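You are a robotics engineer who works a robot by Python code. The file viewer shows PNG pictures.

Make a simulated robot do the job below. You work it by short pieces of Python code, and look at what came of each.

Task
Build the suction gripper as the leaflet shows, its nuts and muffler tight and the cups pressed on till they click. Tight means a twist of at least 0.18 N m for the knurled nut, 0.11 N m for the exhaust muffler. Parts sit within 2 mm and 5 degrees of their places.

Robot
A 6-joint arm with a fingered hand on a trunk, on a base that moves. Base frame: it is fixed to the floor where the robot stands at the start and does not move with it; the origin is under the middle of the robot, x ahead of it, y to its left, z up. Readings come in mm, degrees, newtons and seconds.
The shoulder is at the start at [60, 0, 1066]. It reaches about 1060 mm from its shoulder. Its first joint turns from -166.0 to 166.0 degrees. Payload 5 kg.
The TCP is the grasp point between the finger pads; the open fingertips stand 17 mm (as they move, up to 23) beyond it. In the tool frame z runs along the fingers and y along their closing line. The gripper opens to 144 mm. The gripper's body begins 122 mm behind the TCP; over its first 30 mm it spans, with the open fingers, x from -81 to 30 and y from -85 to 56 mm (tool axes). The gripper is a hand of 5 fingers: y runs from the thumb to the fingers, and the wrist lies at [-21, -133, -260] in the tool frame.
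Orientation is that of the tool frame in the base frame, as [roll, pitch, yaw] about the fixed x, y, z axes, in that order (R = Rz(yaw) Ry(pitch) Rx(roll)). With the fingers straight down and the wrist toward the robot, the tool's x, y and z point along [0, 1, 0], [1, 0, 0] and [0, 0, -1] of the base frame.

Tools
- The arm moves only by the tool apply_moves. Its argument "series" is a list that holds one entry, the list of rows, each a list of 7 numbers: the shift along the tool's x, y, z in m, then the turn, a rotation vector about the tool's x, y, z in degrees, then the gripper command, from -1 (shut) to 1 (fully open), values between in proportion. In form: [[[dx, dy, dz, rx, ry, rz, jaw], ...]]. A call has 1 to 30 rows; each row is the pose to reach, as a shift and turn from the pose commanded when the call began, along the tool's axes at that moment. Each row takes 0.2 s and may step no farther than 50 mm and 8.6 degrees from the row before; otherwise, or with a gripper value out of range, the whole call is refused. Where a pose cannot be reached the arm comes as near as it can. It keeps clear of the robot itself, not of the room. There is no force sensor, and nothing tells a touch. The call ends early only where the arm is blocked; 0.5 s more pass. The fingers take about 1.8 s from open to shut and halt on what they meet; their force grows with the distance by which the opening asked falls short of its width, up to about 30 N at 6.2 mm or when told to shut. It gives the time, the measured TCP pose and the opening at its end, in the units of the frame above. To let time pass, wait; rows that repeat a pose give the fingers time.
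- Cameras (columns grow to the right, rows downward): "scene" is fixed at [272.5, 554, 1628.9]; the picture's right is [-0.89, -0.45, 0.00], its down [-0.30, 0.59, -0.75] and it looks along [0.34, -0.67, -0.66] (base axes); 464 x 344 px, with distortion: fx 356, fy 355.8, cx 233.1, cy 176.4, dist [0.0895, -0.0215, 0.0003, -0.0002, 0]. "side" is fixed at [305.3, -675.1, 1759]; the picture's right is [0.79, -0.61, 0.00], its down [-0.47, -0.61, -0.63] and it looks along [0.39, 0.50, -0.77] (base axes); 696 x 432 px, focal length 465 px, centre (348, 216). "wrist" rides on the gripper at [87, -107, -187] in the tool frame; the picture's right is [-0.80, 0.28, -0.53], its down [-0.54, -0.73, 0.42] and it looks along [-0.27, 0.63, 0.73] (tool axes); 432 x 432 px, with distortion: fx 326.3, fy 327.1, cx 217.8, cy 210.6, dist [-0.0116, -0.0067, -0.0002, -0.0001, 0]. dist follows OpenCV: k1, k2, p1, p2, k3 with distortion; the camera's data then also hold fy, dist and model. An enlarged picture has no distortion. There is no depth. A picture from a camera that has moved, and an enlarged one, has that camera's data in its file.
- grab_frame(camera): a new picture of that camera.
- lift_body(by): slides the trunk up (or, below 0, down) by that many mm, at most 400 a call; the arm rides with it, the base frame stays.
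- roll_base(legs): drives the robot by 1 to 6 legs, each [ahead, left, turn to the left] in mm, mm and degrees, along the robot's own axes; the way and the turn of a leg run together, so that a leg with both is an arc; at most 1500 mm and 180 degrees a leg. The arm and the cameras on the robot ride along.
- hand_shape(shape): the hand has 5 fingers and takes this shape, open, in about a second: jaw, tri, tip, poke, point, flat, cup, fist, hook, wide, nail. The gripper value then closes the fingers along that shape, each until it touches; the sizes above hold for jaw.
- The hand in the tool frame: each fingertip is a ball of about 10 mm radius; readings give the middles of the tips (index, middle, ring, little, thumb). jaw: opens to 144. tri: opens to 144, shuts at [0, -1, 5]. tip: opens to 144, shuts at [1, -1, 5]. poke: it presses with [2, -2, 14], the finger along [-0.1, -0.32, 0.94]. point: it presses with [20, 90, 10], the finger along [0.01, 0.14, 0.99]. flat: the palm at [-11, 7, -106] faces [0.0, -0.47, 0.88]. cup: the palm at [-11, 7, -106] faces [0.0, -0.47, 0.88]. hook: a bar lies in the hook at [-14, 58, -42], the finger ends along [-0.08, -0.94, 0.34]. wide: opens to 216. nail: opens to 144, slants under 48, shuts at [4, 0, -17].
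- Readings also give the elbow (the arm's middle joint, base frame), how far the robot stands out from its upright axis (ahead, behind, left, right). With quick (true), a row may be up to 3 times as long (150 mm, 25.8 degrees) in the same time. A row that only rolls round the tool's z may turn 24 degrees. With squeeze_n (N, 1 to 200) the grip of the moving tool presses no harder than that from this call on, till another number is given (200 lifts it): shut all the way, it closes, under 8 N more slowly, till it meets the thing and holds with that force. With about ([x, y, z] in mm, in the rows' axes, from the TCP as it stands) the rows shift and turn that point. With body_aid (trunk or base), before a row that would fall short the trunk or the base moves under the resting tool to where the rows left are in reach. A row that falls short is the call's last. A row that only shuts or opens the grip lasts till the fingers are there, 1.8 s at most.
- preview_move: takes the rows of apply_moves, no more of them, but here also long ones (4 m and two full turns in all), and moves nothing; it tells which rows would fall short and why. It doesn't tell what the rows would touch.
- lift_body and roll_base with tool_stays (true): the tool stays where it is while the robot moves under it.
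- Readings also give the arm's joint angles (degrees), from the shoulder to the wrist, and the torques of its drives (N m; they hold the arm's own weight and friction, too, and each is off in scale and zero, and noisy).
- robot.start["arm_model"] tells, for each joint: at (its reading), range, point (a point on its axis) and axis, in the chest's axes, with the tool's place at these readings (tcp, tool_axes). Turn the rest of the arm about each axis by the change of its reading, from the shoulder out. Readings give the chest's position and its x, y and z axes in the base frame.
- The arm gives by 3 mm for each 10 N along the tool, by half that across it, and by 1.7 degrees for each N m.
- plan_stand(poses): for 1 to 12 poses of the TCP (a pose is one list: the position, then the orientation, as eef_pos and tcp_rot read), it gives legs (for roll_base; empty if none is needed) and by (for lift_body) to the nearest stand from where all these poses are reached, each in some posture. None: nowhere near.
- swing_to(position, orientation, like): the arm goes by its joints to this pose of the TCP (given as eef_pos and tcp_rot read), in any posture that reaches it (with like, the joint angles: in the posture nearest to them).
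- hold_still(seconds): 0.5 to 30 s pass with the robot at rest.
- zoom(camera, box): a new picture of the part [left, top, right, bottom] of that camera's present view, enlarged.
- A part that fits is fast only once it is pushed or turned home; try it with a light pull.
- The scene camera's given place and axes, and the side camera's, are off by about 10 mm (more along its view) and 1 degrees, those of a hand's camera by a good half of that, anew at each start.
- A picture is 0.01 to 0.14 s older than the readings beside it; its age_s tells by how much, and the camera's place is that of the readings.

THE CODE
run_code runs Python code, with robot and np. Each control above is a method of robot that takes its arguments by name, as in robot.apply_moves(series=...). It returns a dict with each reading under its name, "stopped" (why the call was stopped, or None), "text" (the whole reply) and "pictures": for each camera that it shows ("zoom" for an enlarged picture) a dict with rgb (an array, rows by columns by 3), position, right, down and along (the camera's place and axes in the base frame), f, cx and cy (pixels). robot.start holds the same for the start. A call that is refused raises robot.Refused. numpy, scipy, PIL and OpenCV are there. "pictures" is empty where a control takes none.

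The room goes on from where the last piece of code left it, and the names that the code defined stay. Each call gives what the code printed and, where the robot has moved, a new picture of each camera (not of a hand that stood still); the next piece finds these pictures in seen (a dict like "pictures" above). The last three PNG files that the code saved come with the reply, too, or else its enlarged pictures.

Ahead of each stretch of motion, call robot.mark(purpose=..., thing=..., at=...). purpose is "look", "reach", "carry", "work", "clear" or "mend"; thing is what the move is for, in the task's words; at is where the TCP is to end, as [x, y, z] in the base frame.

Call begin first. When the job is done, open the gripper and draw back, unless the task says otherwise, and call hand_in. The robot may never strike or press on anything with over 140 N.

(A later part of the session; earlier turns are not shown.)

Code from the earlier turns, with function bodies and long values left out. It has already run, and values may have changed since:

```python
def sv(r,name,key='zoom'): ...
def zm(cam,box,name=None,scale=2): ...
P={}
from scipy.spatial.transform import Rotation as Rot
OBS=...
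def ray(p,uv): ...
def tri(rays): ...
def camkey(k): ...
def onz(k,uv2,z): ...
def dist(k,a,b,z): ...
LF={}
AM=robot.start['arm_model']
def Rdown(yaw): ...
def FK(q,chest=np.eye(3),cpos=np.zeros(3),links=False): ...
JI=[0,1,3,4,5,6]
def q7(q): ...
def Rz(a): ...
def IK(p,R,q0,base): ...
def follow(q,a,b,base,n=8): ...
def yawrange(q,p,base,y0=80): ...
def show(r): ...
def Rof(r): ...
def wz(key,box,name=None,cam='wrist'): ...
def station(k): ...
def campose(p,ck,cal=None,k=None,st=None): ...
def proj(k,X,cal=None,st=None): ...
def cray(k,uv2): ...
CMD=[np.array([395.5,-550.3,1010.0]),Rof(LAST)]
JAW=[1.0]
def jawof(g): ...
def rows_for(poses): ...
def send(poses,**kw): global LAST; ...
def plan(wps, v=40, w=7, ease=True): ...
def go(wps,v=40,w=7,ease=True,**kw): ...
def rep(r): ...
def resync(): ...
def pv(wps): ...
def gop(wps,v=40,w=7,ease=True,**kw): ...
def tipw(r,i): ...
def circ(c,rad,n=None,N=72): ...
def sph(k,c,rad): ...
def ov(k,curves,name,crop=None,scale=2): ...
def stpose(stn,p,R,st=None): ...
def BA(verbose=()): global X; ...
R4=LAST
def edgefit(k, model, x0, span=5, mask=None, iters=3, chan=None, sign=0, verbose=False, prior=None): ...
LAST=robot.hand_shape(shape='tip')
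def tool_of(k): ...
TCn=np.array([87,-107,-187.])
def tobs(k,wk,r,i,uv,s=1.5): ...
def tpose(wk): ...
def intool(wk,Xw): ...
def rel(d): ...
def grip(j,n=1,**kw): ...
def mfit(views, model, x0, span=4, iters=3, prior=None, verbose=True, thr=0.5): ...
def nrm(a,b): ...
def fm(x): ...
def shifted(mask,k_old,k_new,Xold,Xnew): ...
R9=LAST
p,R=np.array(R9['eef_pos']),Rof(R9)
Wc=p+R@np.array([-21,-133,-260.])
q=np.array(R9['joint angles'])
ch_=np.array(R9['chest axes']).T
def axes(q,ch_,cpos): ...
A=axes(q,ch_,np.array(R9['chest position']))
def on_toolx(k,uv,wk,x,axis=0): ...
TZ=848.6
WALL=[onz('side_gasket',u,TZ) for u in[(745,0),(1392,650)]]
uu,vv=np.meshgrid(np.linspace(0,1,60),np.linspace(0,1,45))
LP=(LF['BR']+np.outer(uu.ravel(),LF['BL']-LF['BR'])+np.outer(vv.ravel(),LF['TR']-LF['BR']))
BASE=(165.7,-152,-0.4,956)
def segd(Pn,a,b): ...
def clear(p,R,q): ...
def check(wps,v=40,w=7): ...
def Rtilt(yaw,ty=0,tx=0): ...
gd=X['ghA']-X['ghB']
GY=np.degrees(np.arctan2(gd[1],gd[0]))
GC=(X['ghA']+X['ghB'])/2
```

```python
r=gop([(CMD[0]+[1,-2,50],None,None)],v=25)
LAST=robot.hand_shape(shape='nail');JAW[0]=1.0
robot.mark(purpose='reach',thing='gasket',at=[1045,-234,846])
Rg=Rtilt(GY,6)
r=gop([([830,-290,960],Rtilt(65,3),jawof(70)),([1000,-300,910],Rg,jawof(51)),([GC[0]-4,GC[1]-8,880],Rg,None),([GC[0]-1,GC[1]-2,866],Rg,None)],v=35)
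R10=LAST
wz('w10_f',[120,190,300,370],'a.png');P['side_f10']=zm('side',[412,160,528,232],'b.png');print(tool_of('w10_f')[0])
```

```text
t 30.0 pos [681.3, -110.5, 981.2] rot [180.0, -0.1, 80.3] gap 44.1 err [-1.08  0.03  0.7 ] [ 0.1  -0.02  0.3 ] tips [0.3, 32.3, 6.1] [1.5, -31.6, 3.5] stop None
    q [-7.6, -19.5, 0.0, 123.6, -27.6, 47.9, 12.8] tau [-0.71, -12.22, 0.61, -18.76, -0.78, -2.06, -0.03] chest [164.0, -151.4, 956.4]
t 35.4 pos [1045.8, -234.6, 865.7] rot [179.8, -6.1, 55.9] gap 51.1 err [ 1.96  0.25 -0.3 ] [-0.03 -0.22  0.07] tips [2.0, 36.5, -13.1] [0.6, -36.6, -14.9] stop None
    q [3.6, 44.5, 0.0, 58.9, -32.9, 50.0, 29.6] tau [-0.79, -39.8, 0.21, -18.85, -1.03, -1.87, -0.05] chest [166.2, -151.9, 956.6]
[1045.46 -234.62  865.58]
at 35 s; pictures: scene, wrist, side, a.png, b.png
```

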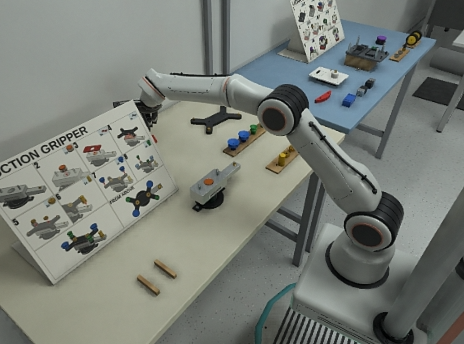

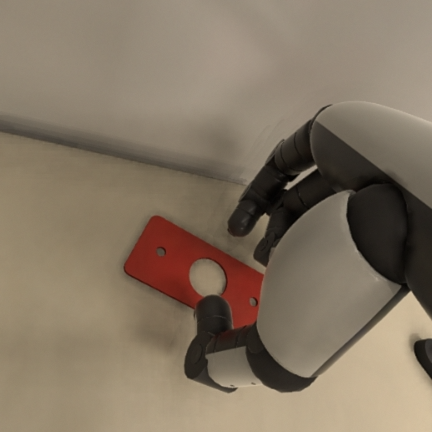

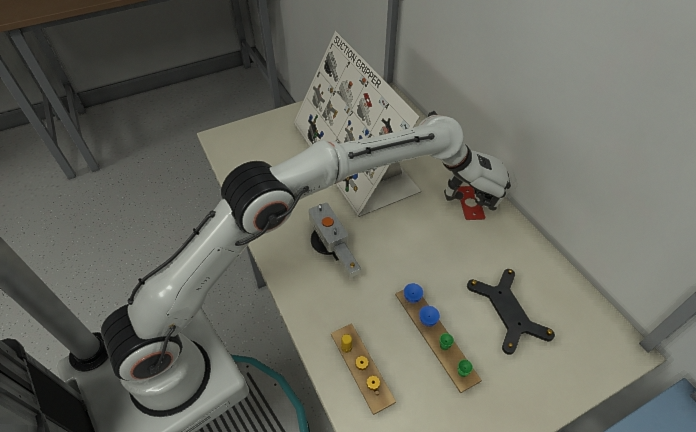

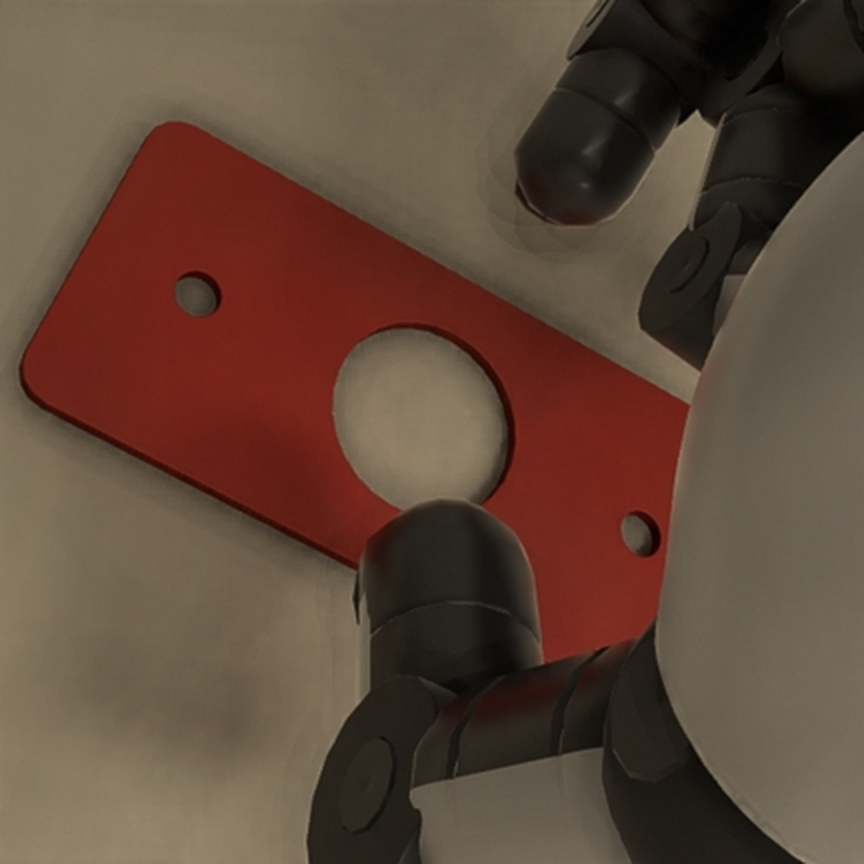

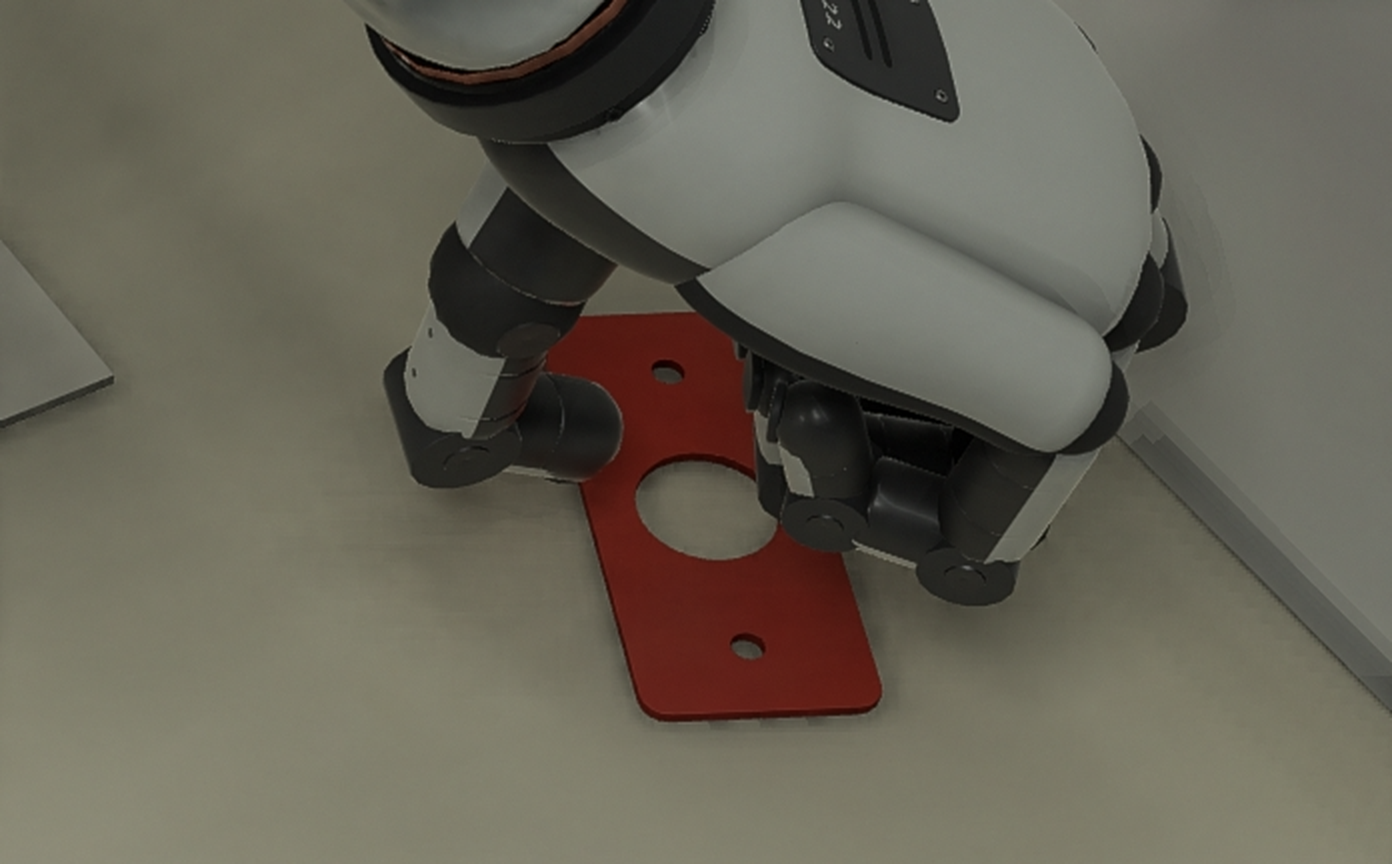

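```python
OBS['w10_f']=dict(ghA=(198.5,294),ghB=(641,534),gc=(423,421))
tobs('w10_f','w10_f',R10,0,(582,159));tobs('w10_f','w10_f',R10,4,(449,592),2);tobs('side_f10','w10_f',R10,4,(569,428),2)
SIGST=np.array([.7,.7,.7,.12,.12,.12])
BA(['gc','ghA','ghB','bore'])
def line(a,b,N=30): return np.array(a,float)+np.outer(np.linspace(0,1,N),np.array(b,float)-a)
def pose6(x): return np.array(x[:3]),Rot.from_euler('xyz',[x[3],x[4],x[5]],degrees=True).as_matrix()
GD=dict(L=118,W=52,s=40,r=3.6,R=15.5,t=3)
def gask(x,D=None):
    D=D or GD;c,R=pose6(x);L,W,t=D['L']/2,D['W']/2,D['t']
    loc=[circ([D['s'],0,0],D['r'],N=36),circ([-D['s'],0,0],D['r'],N=36),circ([0,0,0],D['R']),
      line([-L+8,-W,0],[L-8,-W,0],40),line([-L+8,W,0],[L-8,W,0],40),line([L,-W+8,0],[L,W-8,0],20),line([-L,-W+8,0],[-L,W-8,0],20),
      line([-L+8,-W,-t],[L-8,-W,-t],40),line([-L+8,W,-t],[L-8,W,-t],40),line([L,-W+8,-t],[L,W-8,-t],20),line([-L,-W+8,-t],[-L,W-8,-t],20)]
    return [c+l@R.T for l in loc]
GC=(X['ghA']+X['ghB'])/2;gd=X['ghA']-X['ghB'];GY=np.degrees(np.arctan2(gd[1],gd[0]))
def gm(x): return gask([x[0],x[1],x[2],0,0,x[3]],dict(L=x[4],W=x[5],s=x[6],r=x[7],R=x[8],t=x[9]))
vs=[(k,i,None) for k in['side_gasket','w3_gasket'] for i in(0,1,2,3,5,8,10)]+[('w10_f',i,lambda u:(u[:,0]<660)&~((u[:,0]>345)&(u[:,0]<550)&(u[:,1]>490))&(u[:,1]<640)) for i in(0,1,2,3,5,8)]
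g=mfit(vs,gm,[*GC,GY,116,52,40,3.6,15.5,3],span=4,iters=4);print(g)
GD=dict(L=g[4],W=g[5],s=g[6],r=g[7],R=g[8],t=g[9])
print('gasket in tool',intool('w10_f',g[:3]),tpose('w10_f')[0],tpose('w10_f')[1].T@np.array([np.cos(np.radians(g[3])),np.sin(np.radians(g[3])),0]))
ov('w10_f',gm(g),'a.png')
```

```text
{'side': array([ 9.19,  5.93, -9.6 ,  0.53, -0.57, -0.15]), 'scene': array([ 9.77,  1.29, -1.24,  0.  , -0.24, -1.52]), 'wrist': array([-1.1 ,  7.72, -3.45,  0.19, -0.11, -0.12])} cost 69.2 sd wrist [0.4  0.44 0.86 0.09 0.09 0.07]
{'w10': array([ 0.02,  0.06,  0.19, -0.01, -0.  ,  0.01]), 'w2': array([-0.27, -0.09,  0.91,  0.12,  0.01, -0.06]), 'w3': array([-0.21, -0.29, -0.63, -0.1 ,  0.05,  0.03]), 'w4': array([ 0.3 ,  0.19,  0.06, -0.01,  0.  ,  0.02])}
tips [('w4_f', [2.7, 1.7]), ('w4_f', [-3.3, 3.3]), ('scene_f4', [1.8, -4.2]), ('scene_f4', [0.2, 2.3]), ('side_f4', [0.5, -1.0]), ('w10_f', [-3.7, -3.7]), ('w10_f', [5.1, -4.1]), ('side_f10', [3.5, -0.5])]
gc [1044.82 -232.61  851.14] [0.64 0.58 0.86] [('side_ga', [-1.5, -0.9]), ('w0_gask', [-0.8, -0.2]), ('w3_gask', [0.1, 1.0]), ('w10_f', [1.0, -1.5])]
ghA [1067.48 -199.86  851.25] [0.65 0.59 0.87] [('side_ga', [0.7, 0.2]), ('w0_gask', [0.6, 0.3]), ('w3_gask', [-0.2, -0.3]), ('w10_f', [-0.5, 0.6])]
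ghB [1022.4  -266.11  851.22] [0.63 0.57 0.85] [('side_ga', [0.5, 0.3]), ('w0_gask', [0.1, -0.0]), ('w3_gask', [0.0, -0.3]), ('w10_f', [-0.3, 0.5])]
bore [ 678.06 -107.09  918.22] [0.55 0.47 0.72] [('side_bo', [-1.7, 0.4]), ('scene_b', [0.4, 1.3]), ('w0_body', [-0.6, 0.8]), ('w3_body', [1.0, -1.2])]
[('side_gasket', 0, 36, 0.2), ('side_gasket', 1, 36, 0.19), ('side_gasket', 2, 65, 0.2), ('side_gasket', 3, 40, 0.4), ('side_gasket', 5, 20, 0.01), ('side_gasket', 8, 40, 0.01), ('side_gasket', 10, 20, 0.19), ('w3_gasket', 0, 36, 0.0), ('w3_gasket', 1, 36, 0.01), ('w3_gasket', 2, 71, 0.2), ('w3_gasket', 3, 40, 0.0), ('w3_gasket', 5, 20, 0.21), ('w3_gasket', 8, 40, 0.03), ('w3_gasket', 10, 20, 0.01), ('w10_f', 0, 36, 0.2), ('w10_f', 1, 34, 0.3), ('w10_f', 2, 52, 0.2), ('w10_f', 3, 34, 0.4), ('w10_f', 5, 20, 0.79), ('w10_f', 8, 19, 0.19)]
[1045.04 -233.08  851.08   55.71  116.08   51.87   40.05    3.63   15.51    2.56]
gasket in tool [-0.56 -1.21 14.71] [1045.49 -234.56  865.77] [0.99 0.   0.1 ]
at 35 s; pictures: a.png
```

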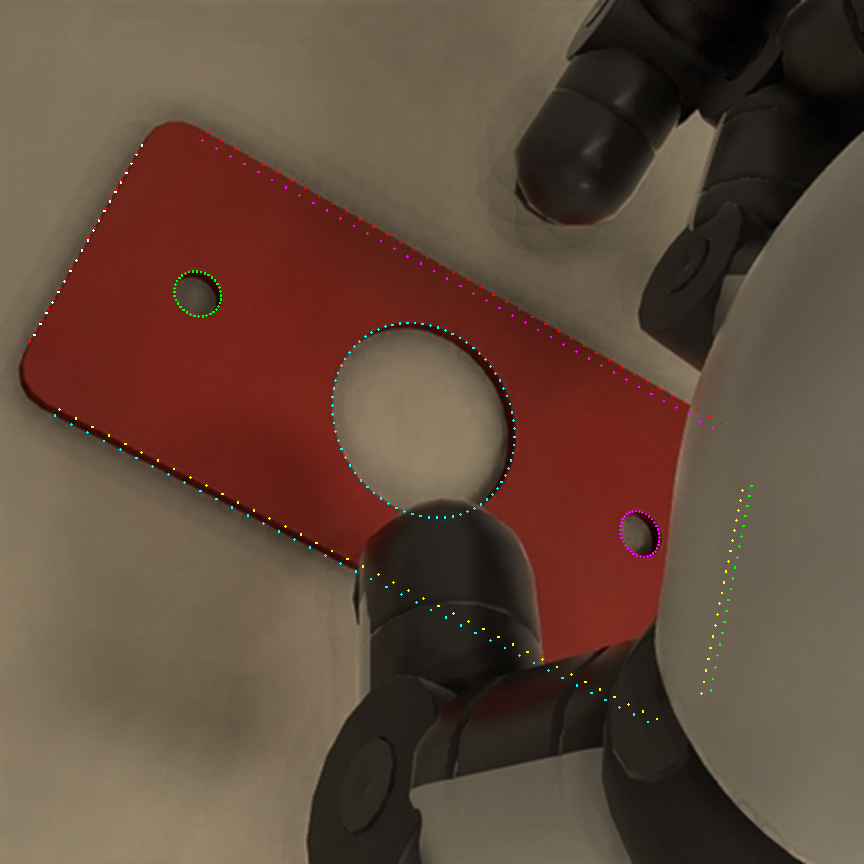

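```python
def Jac(r):
    A=axes(np.array(r['joint angles']),np.array(r['chest axes']).T,np.array(r['chest position']));p=np.array(r['eef_pos'])
    return np.array([np.r_[np.cross(A[i][1],(p-A[i][0])/1000),A[i][1]] for i in JI])  # 6 joints x (F,M)
SIGT=np.array([.4,.5,.4,.12,.12,.05])
def force(r,r0,mom=False):
    dt=(np.array(r['joint torques'])-np.array(r0['joint torques']))[JI];J=Jac(r)
    Jm=J if mom else J[:,:3]
    if mom: Jm=J[:,[0,1,2,5]]
    return -np.linalg.lstsq(Jm/SIGT[:,None],dt/SIGT,rcond=None)[0]   # force on the tool, base axes
r=gop([(rel([-1.9,-0.8,16]),None,None)],v=6);RB=r
wz('w11_f',[120,190,300,370],'a.png');P['side_f11']=zm('side',[412,160,528,232],'b.png')
print(force(r,R10))
```

```text
t 36.7 pos [1042.1, -233.7, 849.6] rot [179.9, -6.0, 55.9] gap 51.1 err [-0.95  0.88 -0.29] [-0.06 -0.08  0.08] tips [2.0, 36.5, -13.1] [0.6, -36.6, -14.9] stop None
    q [3.6, 44.6, 0.0, 61.0, -33.0, 47.5, 31.4] tau [0.12, -40.58, 0.32, -18.15, -0.96, -1.92, -0.04] chest [166.2, -151.9, 956.6]
[ 0.25  0.42 -0.21]
at 37 s; pictures: scene, wrist, side, a.png, b.png
```

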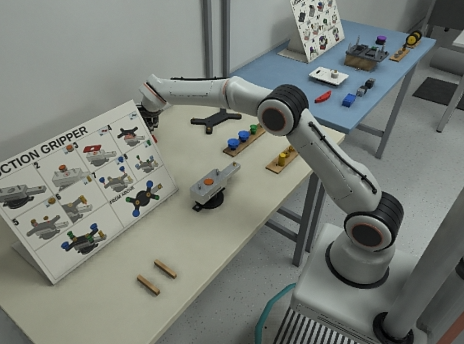

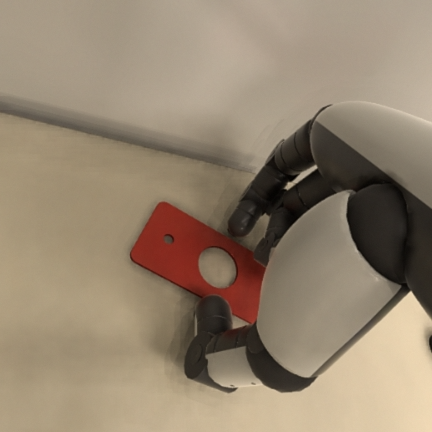

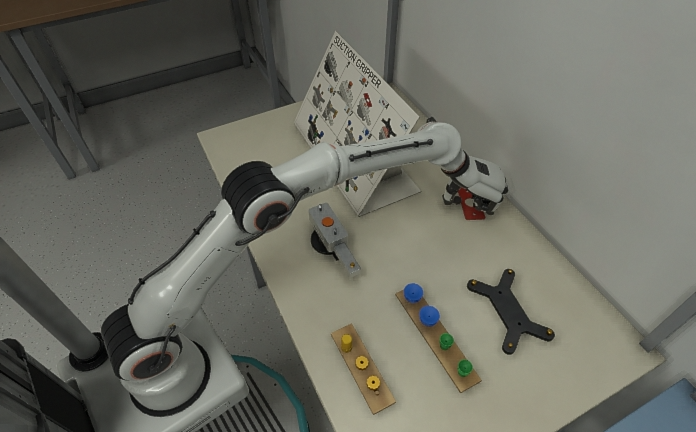

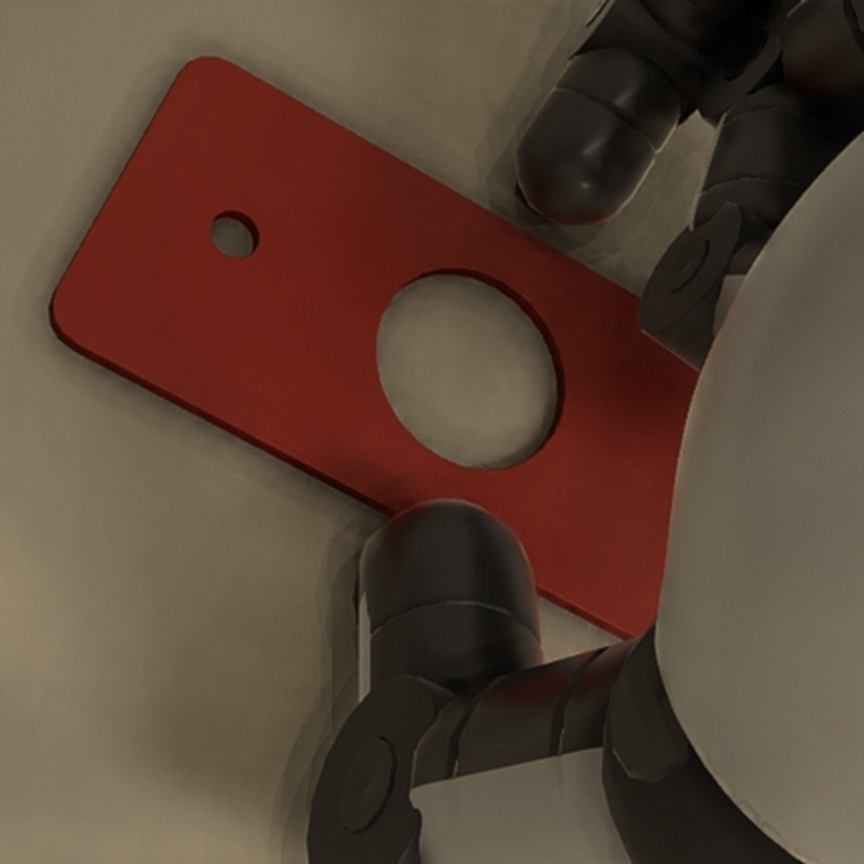

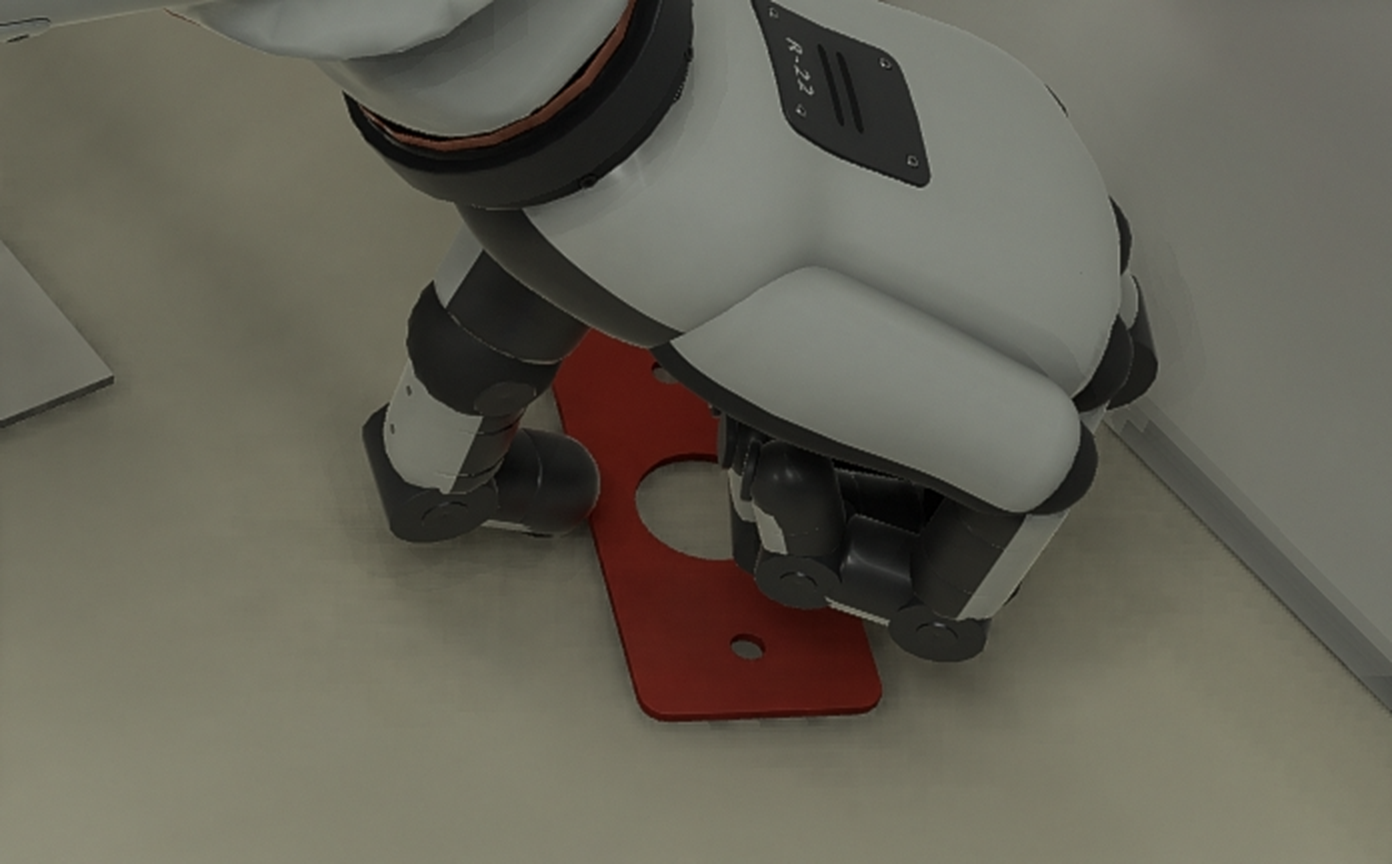

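```python
for st_ in (3,1.5,1.5):
    r=send([(CMD[0]+[0,0,-st_],CMD[1],JAW[0])]);F=force(r,RB);print(r['eef_pos'],F,r['fingertips'][0],r['fingertips'][4],r['finger_gap'])
    if F[2]>5: break
wz('w12_f',[170,200,290,350],'a.png');P['side_f12']=zm('side',[412,160,528,232],'b.png')
```

```text
[1044.7, -233.2, 848.7] [ 0.74 -0.4  -0.36] [2.0, 36.5, -13.1] [0.6, -36.6, -14.9] 51.1
[1044.3, -232.8, 848.4] [-0.94 -1.    3.2 ] [2.0, 36.5, -13.1] [0.6, -36.6, -14.9] 51.0
[1043.6, -233.6, 848.1] [-2.14  0.25  5.71] [2.0, 36.5, -13.1] [0.6, -36.6, -14.9] 50.9
at 38 s; pictures: scene, wrist, side, a.png, b.png
```

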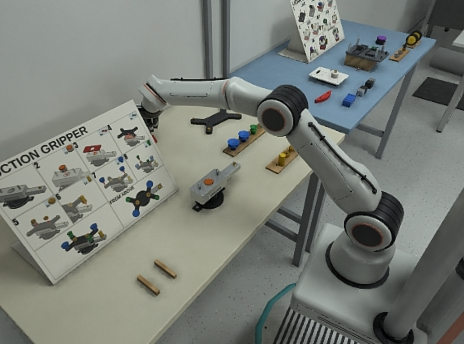

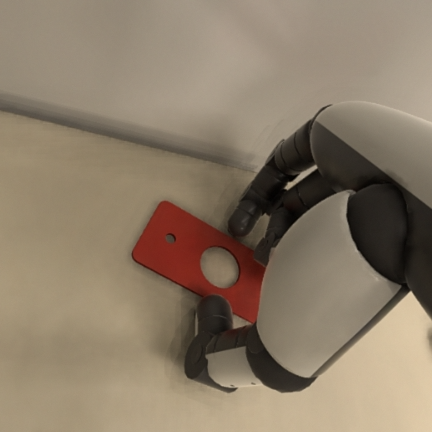

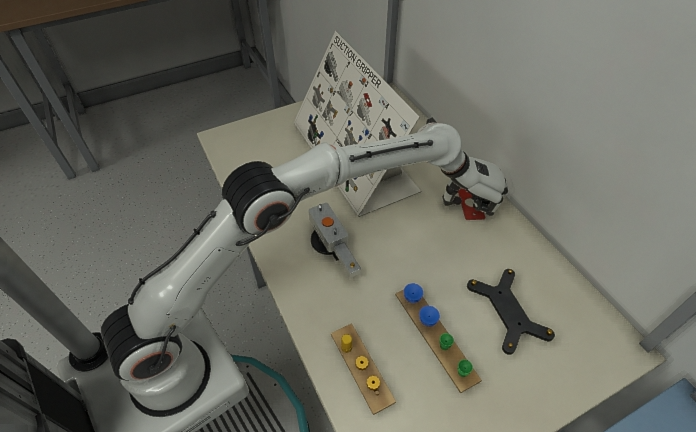

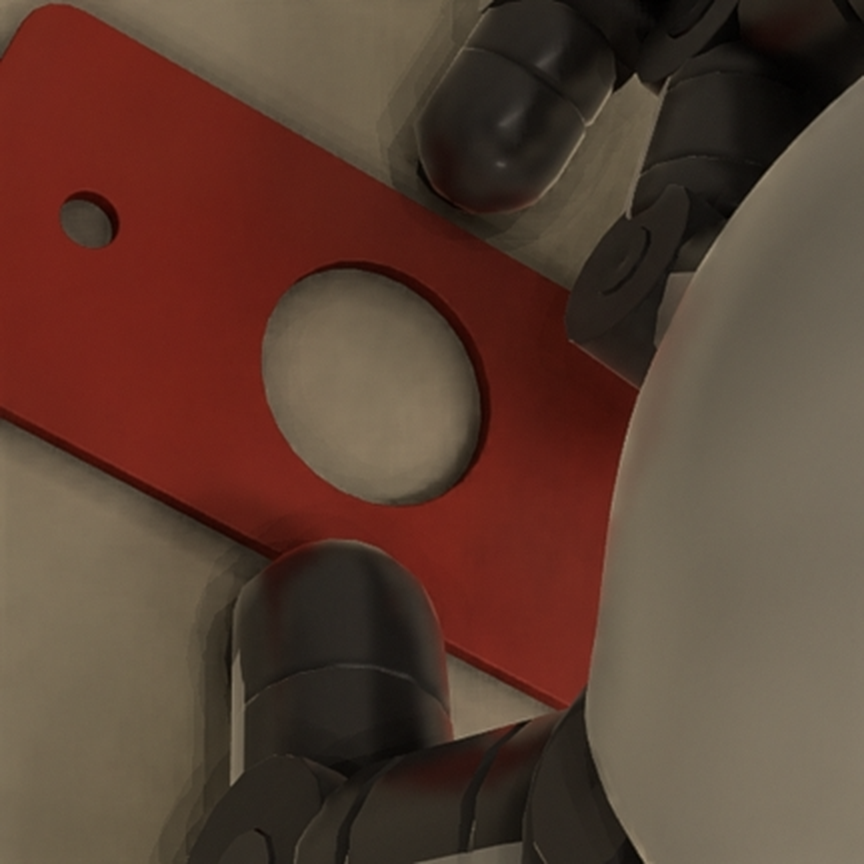

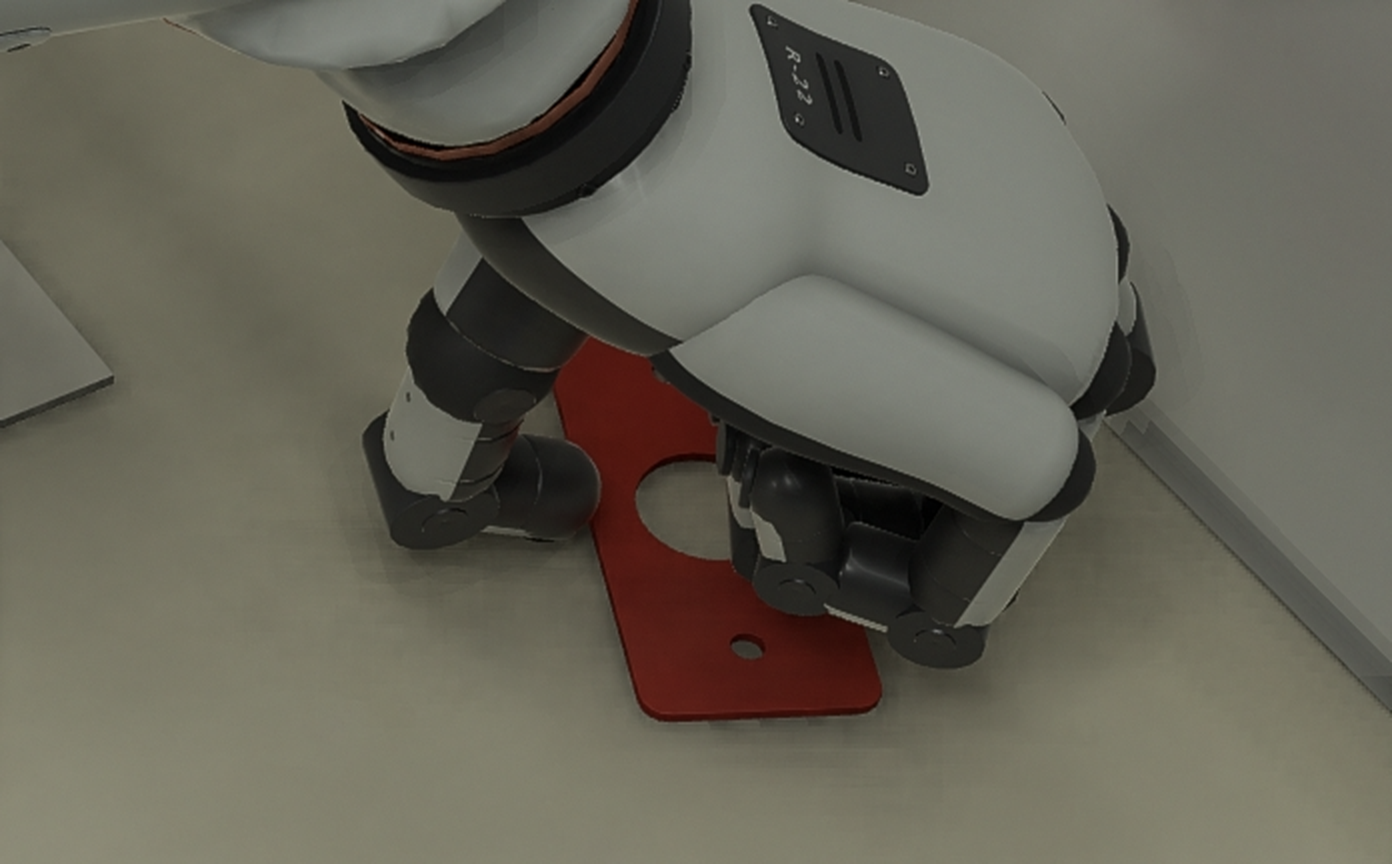

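```python
r=send([(CMD[0]+[0,0,-0.8],CMD[1],-1.),(CMD[0]+[0,0,-0.8],CMD[1],-1.)],squeeze_n=6);rep(r);print(force(r,RB))
wz('w13_f',[120,180,300,360],'a.png');P['side_f13']=zm('side',[412,160,528,232],'b.png')
```

```text
t 38.8 pos [1045.9, -235.1, 845.8] rot [-179.9, -6.0, 55.9] gap 44.8 err [ 2.85 -0.52  2.71] [0.06 0.08 0.11] tips [2.7, 31.4, -15.8] [2.2, -34.8, -16.5] stop None
    q [3.7, 45.1, 0.0, 60.7, -32.9, 47.3, 31.5] tau [-0.15, -37.39, 0.31, -16.88, -0.76, -1.39, -0.23] chest [166.2, -151.9, 956.7]
[ 1.05 -0.34  3.04]
at 39 s; pictures: scene, wrist, side, a.png, b.png
```

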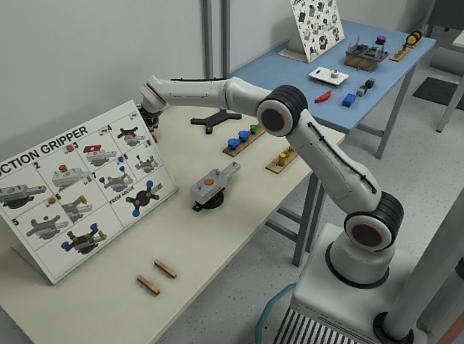

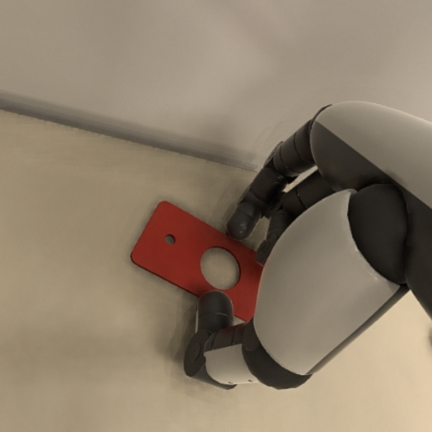

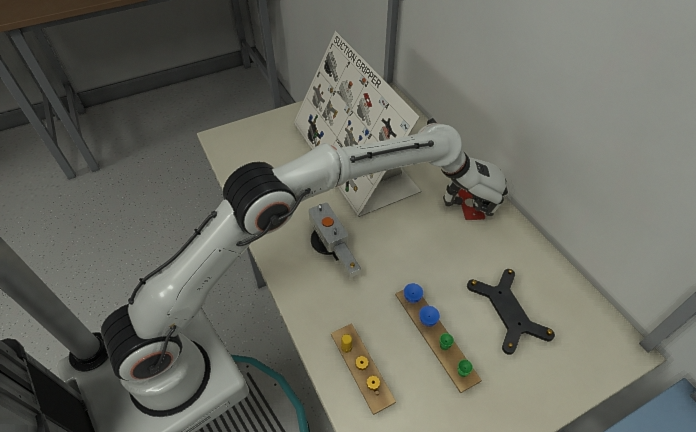

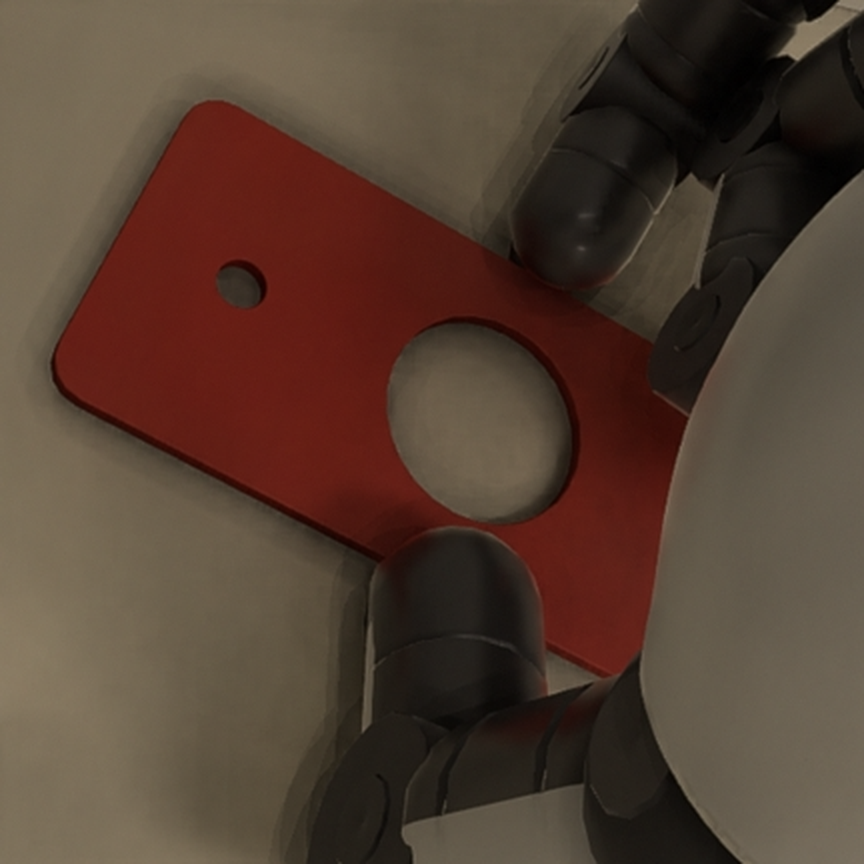

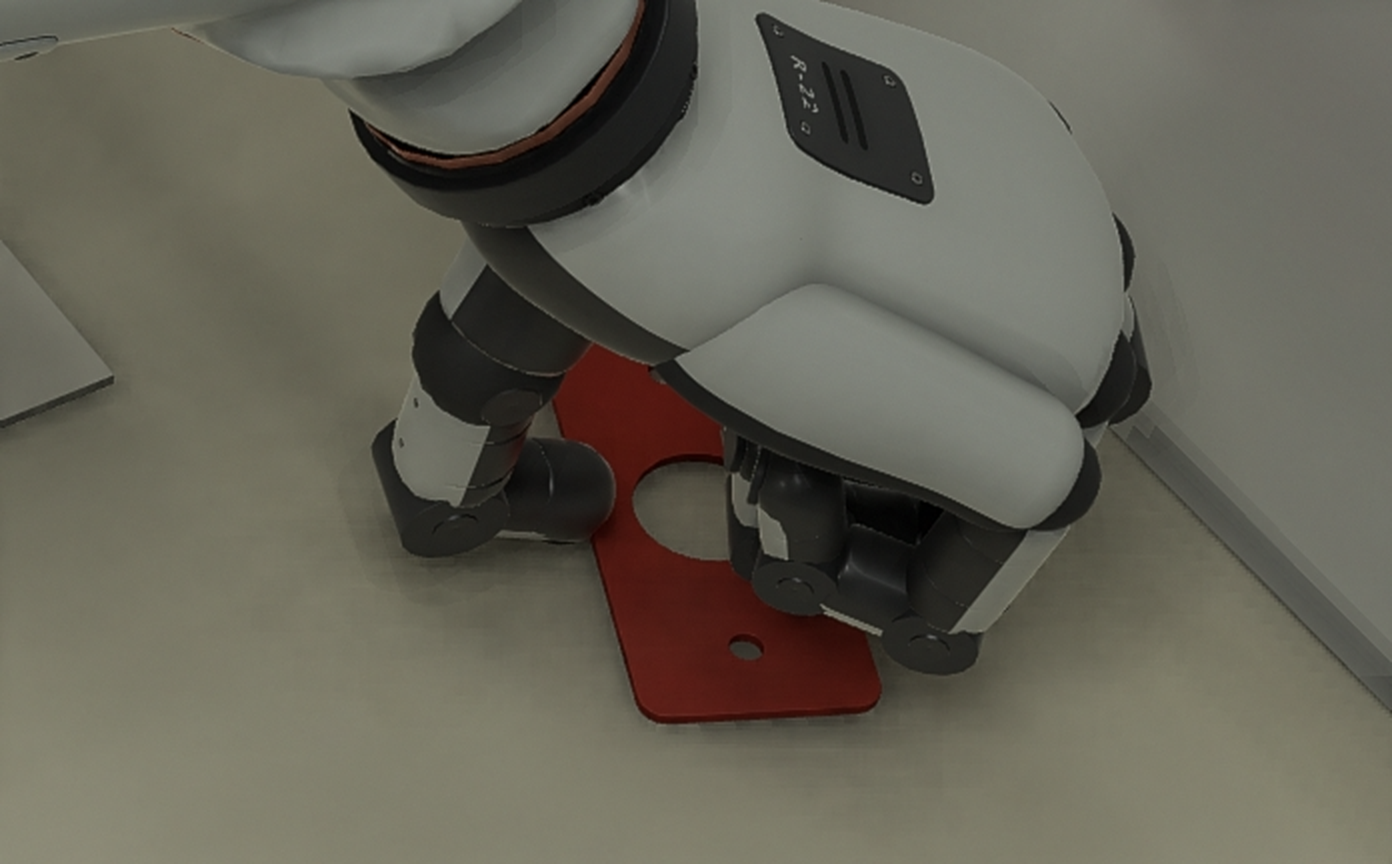

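```python
robot.mark(purpose='carry',thing='gasket',at=[678,-107,918])
r=gop([(CMD[0]+[0,0,26],None,None)],v=7)
wz('w14_f',[120,180,300,360],'a.png');P['side_f14']=zm('side',[412,160,528,232],'b.png')
```

```text
t 40.5 pos [1044.1, -235.0, 869.7] rot [-179.9, -6.0, 55.9] gap 44.8 err [ 1.05 -0.42  0.61] [0.06 0.08 0.11] tips [1.7, 31.6, -15.5] [2.2, -34.8, -16.5] stop None
    q [3.6, 44.1, 0.0, 58.9, -32.9, 50.4, 29.3] tau [0.38, -41.44, 0.55, -19.48, -0.89, -1.88, -0.08] chest [166.3, -151.9, 956.6]
at 41 s; pictures: scene, wrist, side, a.png, b.png
```

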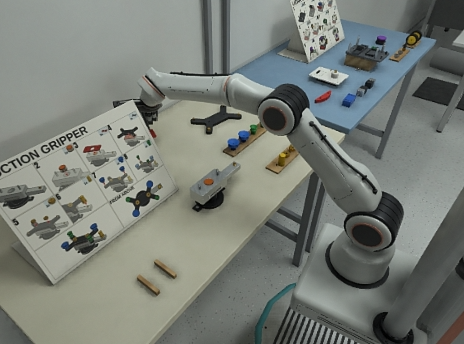

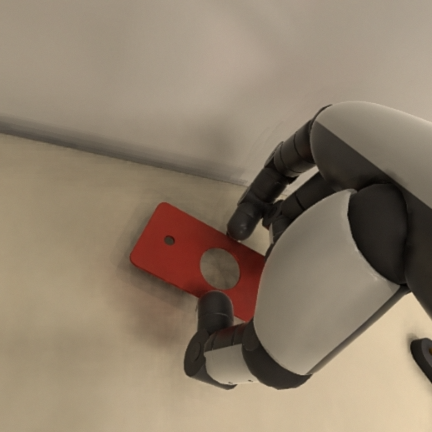

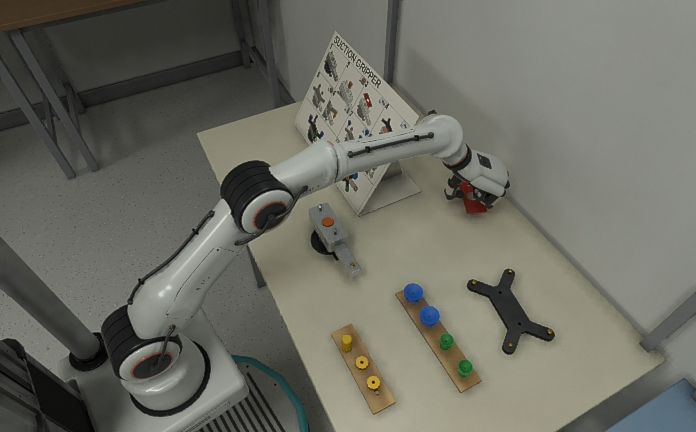

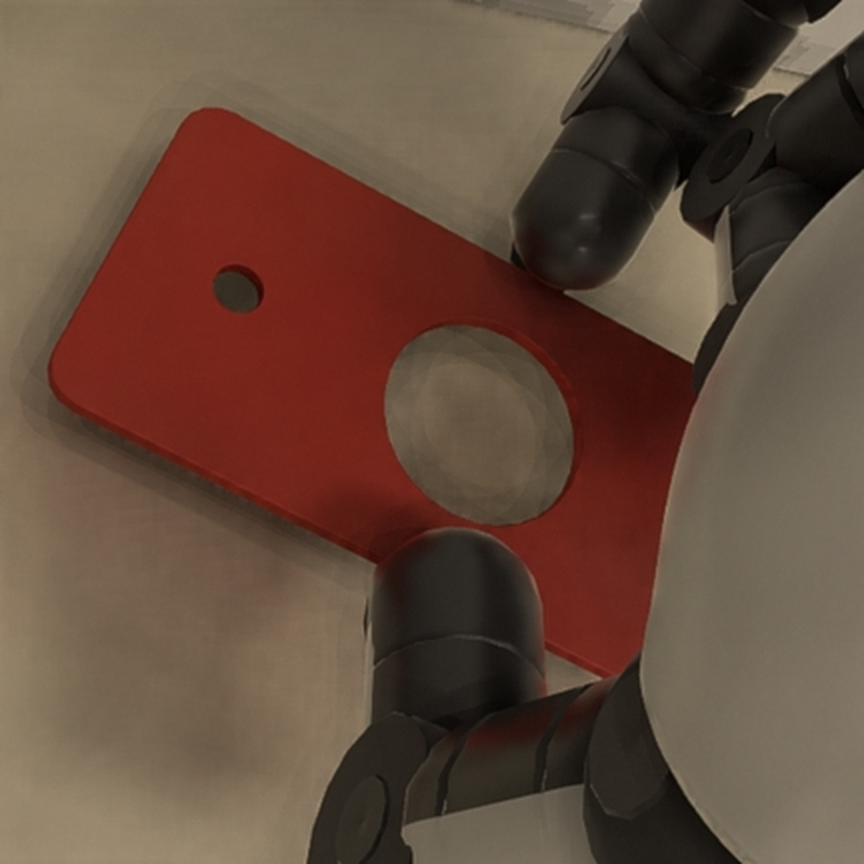

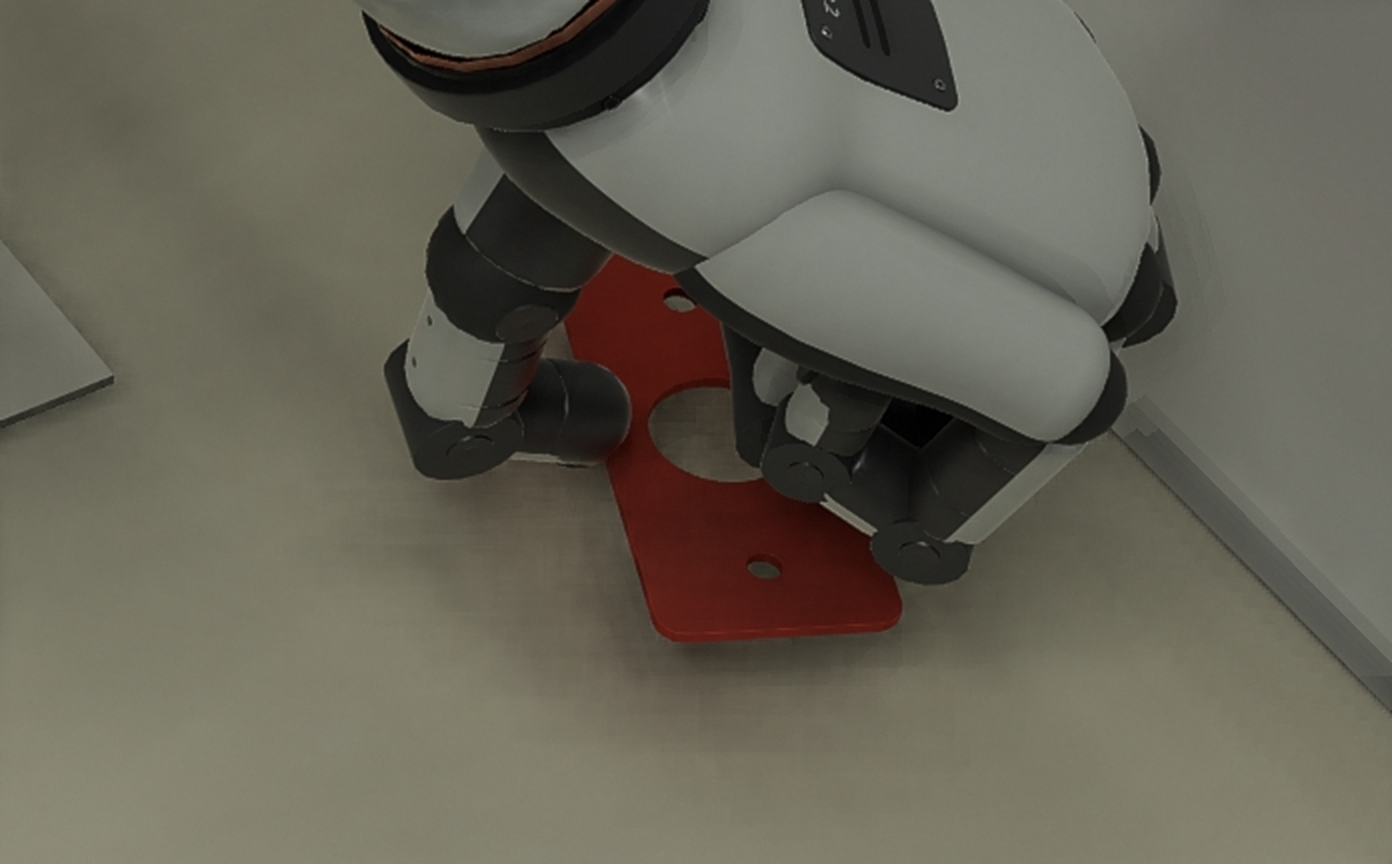

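```python
wm=lambda u:(u[:,0]<630)&~((u[:,0]>360)&(u[:,0]<560)&(u[:,1]>515))&~((u[:,0]>500)&(u[:,0]<610)&(u[:,1]<300))
p,R=tpose('w14_f');g0=[*(p+R@np.array([1.5,-2,-4.5])),0,0,GY]
g=mfit([('w14_f',i,wm,[1,-.6,-.4]) for i in(3,5,8)],gask,g0,span=10,iters=4,prior=lambda x:[(x[2]-g0[2])*.3,x[3]*.2,x[4]*.2]);print(g,intool('w14_f',g[:3]))
ov('w14_f',gask(g),'a.png')
sd_=X['studA']-X['studB'];BY=np.degrees(np.arctan2(sd_[1],sd_[0]));BC=(X['studA']+X['studB'])/2;print(BY,BC)
Rb=Rtilt(BY,6)
wps=[([1020,-285,900],None,None),([880,-300,950],Rtilt(64,6),None),([730,-190,975],Rtilt(77,6),None),([BC[0]+2,BC[1]-3,962],Rb,None),([BC[0]+1.5,BC[1]-1,948],Rb,None)]
check(wps)
r=gop(wps,v=28,w=5)
R15=LAST
wz('w15_f',[110,180,290,360],'a.png');P['side_f15']=zm('side',[272,175,388,247],'b.png');P['scene_f15']=zm('scene',[170,145,248,203],'c.png')
```

```text
[('w14_f', 3, 22, 0.09), ('w14_f', 5, 20, 0.1), ('w14_f', 8, 20, 0.11)]
[1043.28 -233.43  875.03   -2.4     2.02   55.69] [ 2.04 -0.81 -4.77]
80.21364992714697 [ 678.49 -107.33  940.24]
min {'wrist': 53, 'fore': 52, 'palm': 42, 'cam': 41, 'fing': 79, 'wall': 23} end {'wrist': 325, 'fore': 338, 'palm': 146, 'cam': 293, 'fing': 79, 'wall': 396} [ -4. -20. 129. -16.  39.   9.] 0.0
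t 45.7 pos [681.3, -110.2, 950.0] rot [180.0, -6.0, 80.1] gap 44.7 err [ 1.31 -1.87  2.  ] [ 0.   -0.   -0.11] tips [1.7, 31.6, -15.5] [2.2, -34.8, -16.5] stop None
    q [-3.4, -19.9, 0.0, 128.7, -15.4, 39.4, 8.1] tau [0.01, -12.35, 0.49, -19.09, -0.14, -2.1, -0.1] chest [164.5, -151.9, 955.5]
at 46 s; pictures: scene, wrist, side, a.png, b.png, c.png
```

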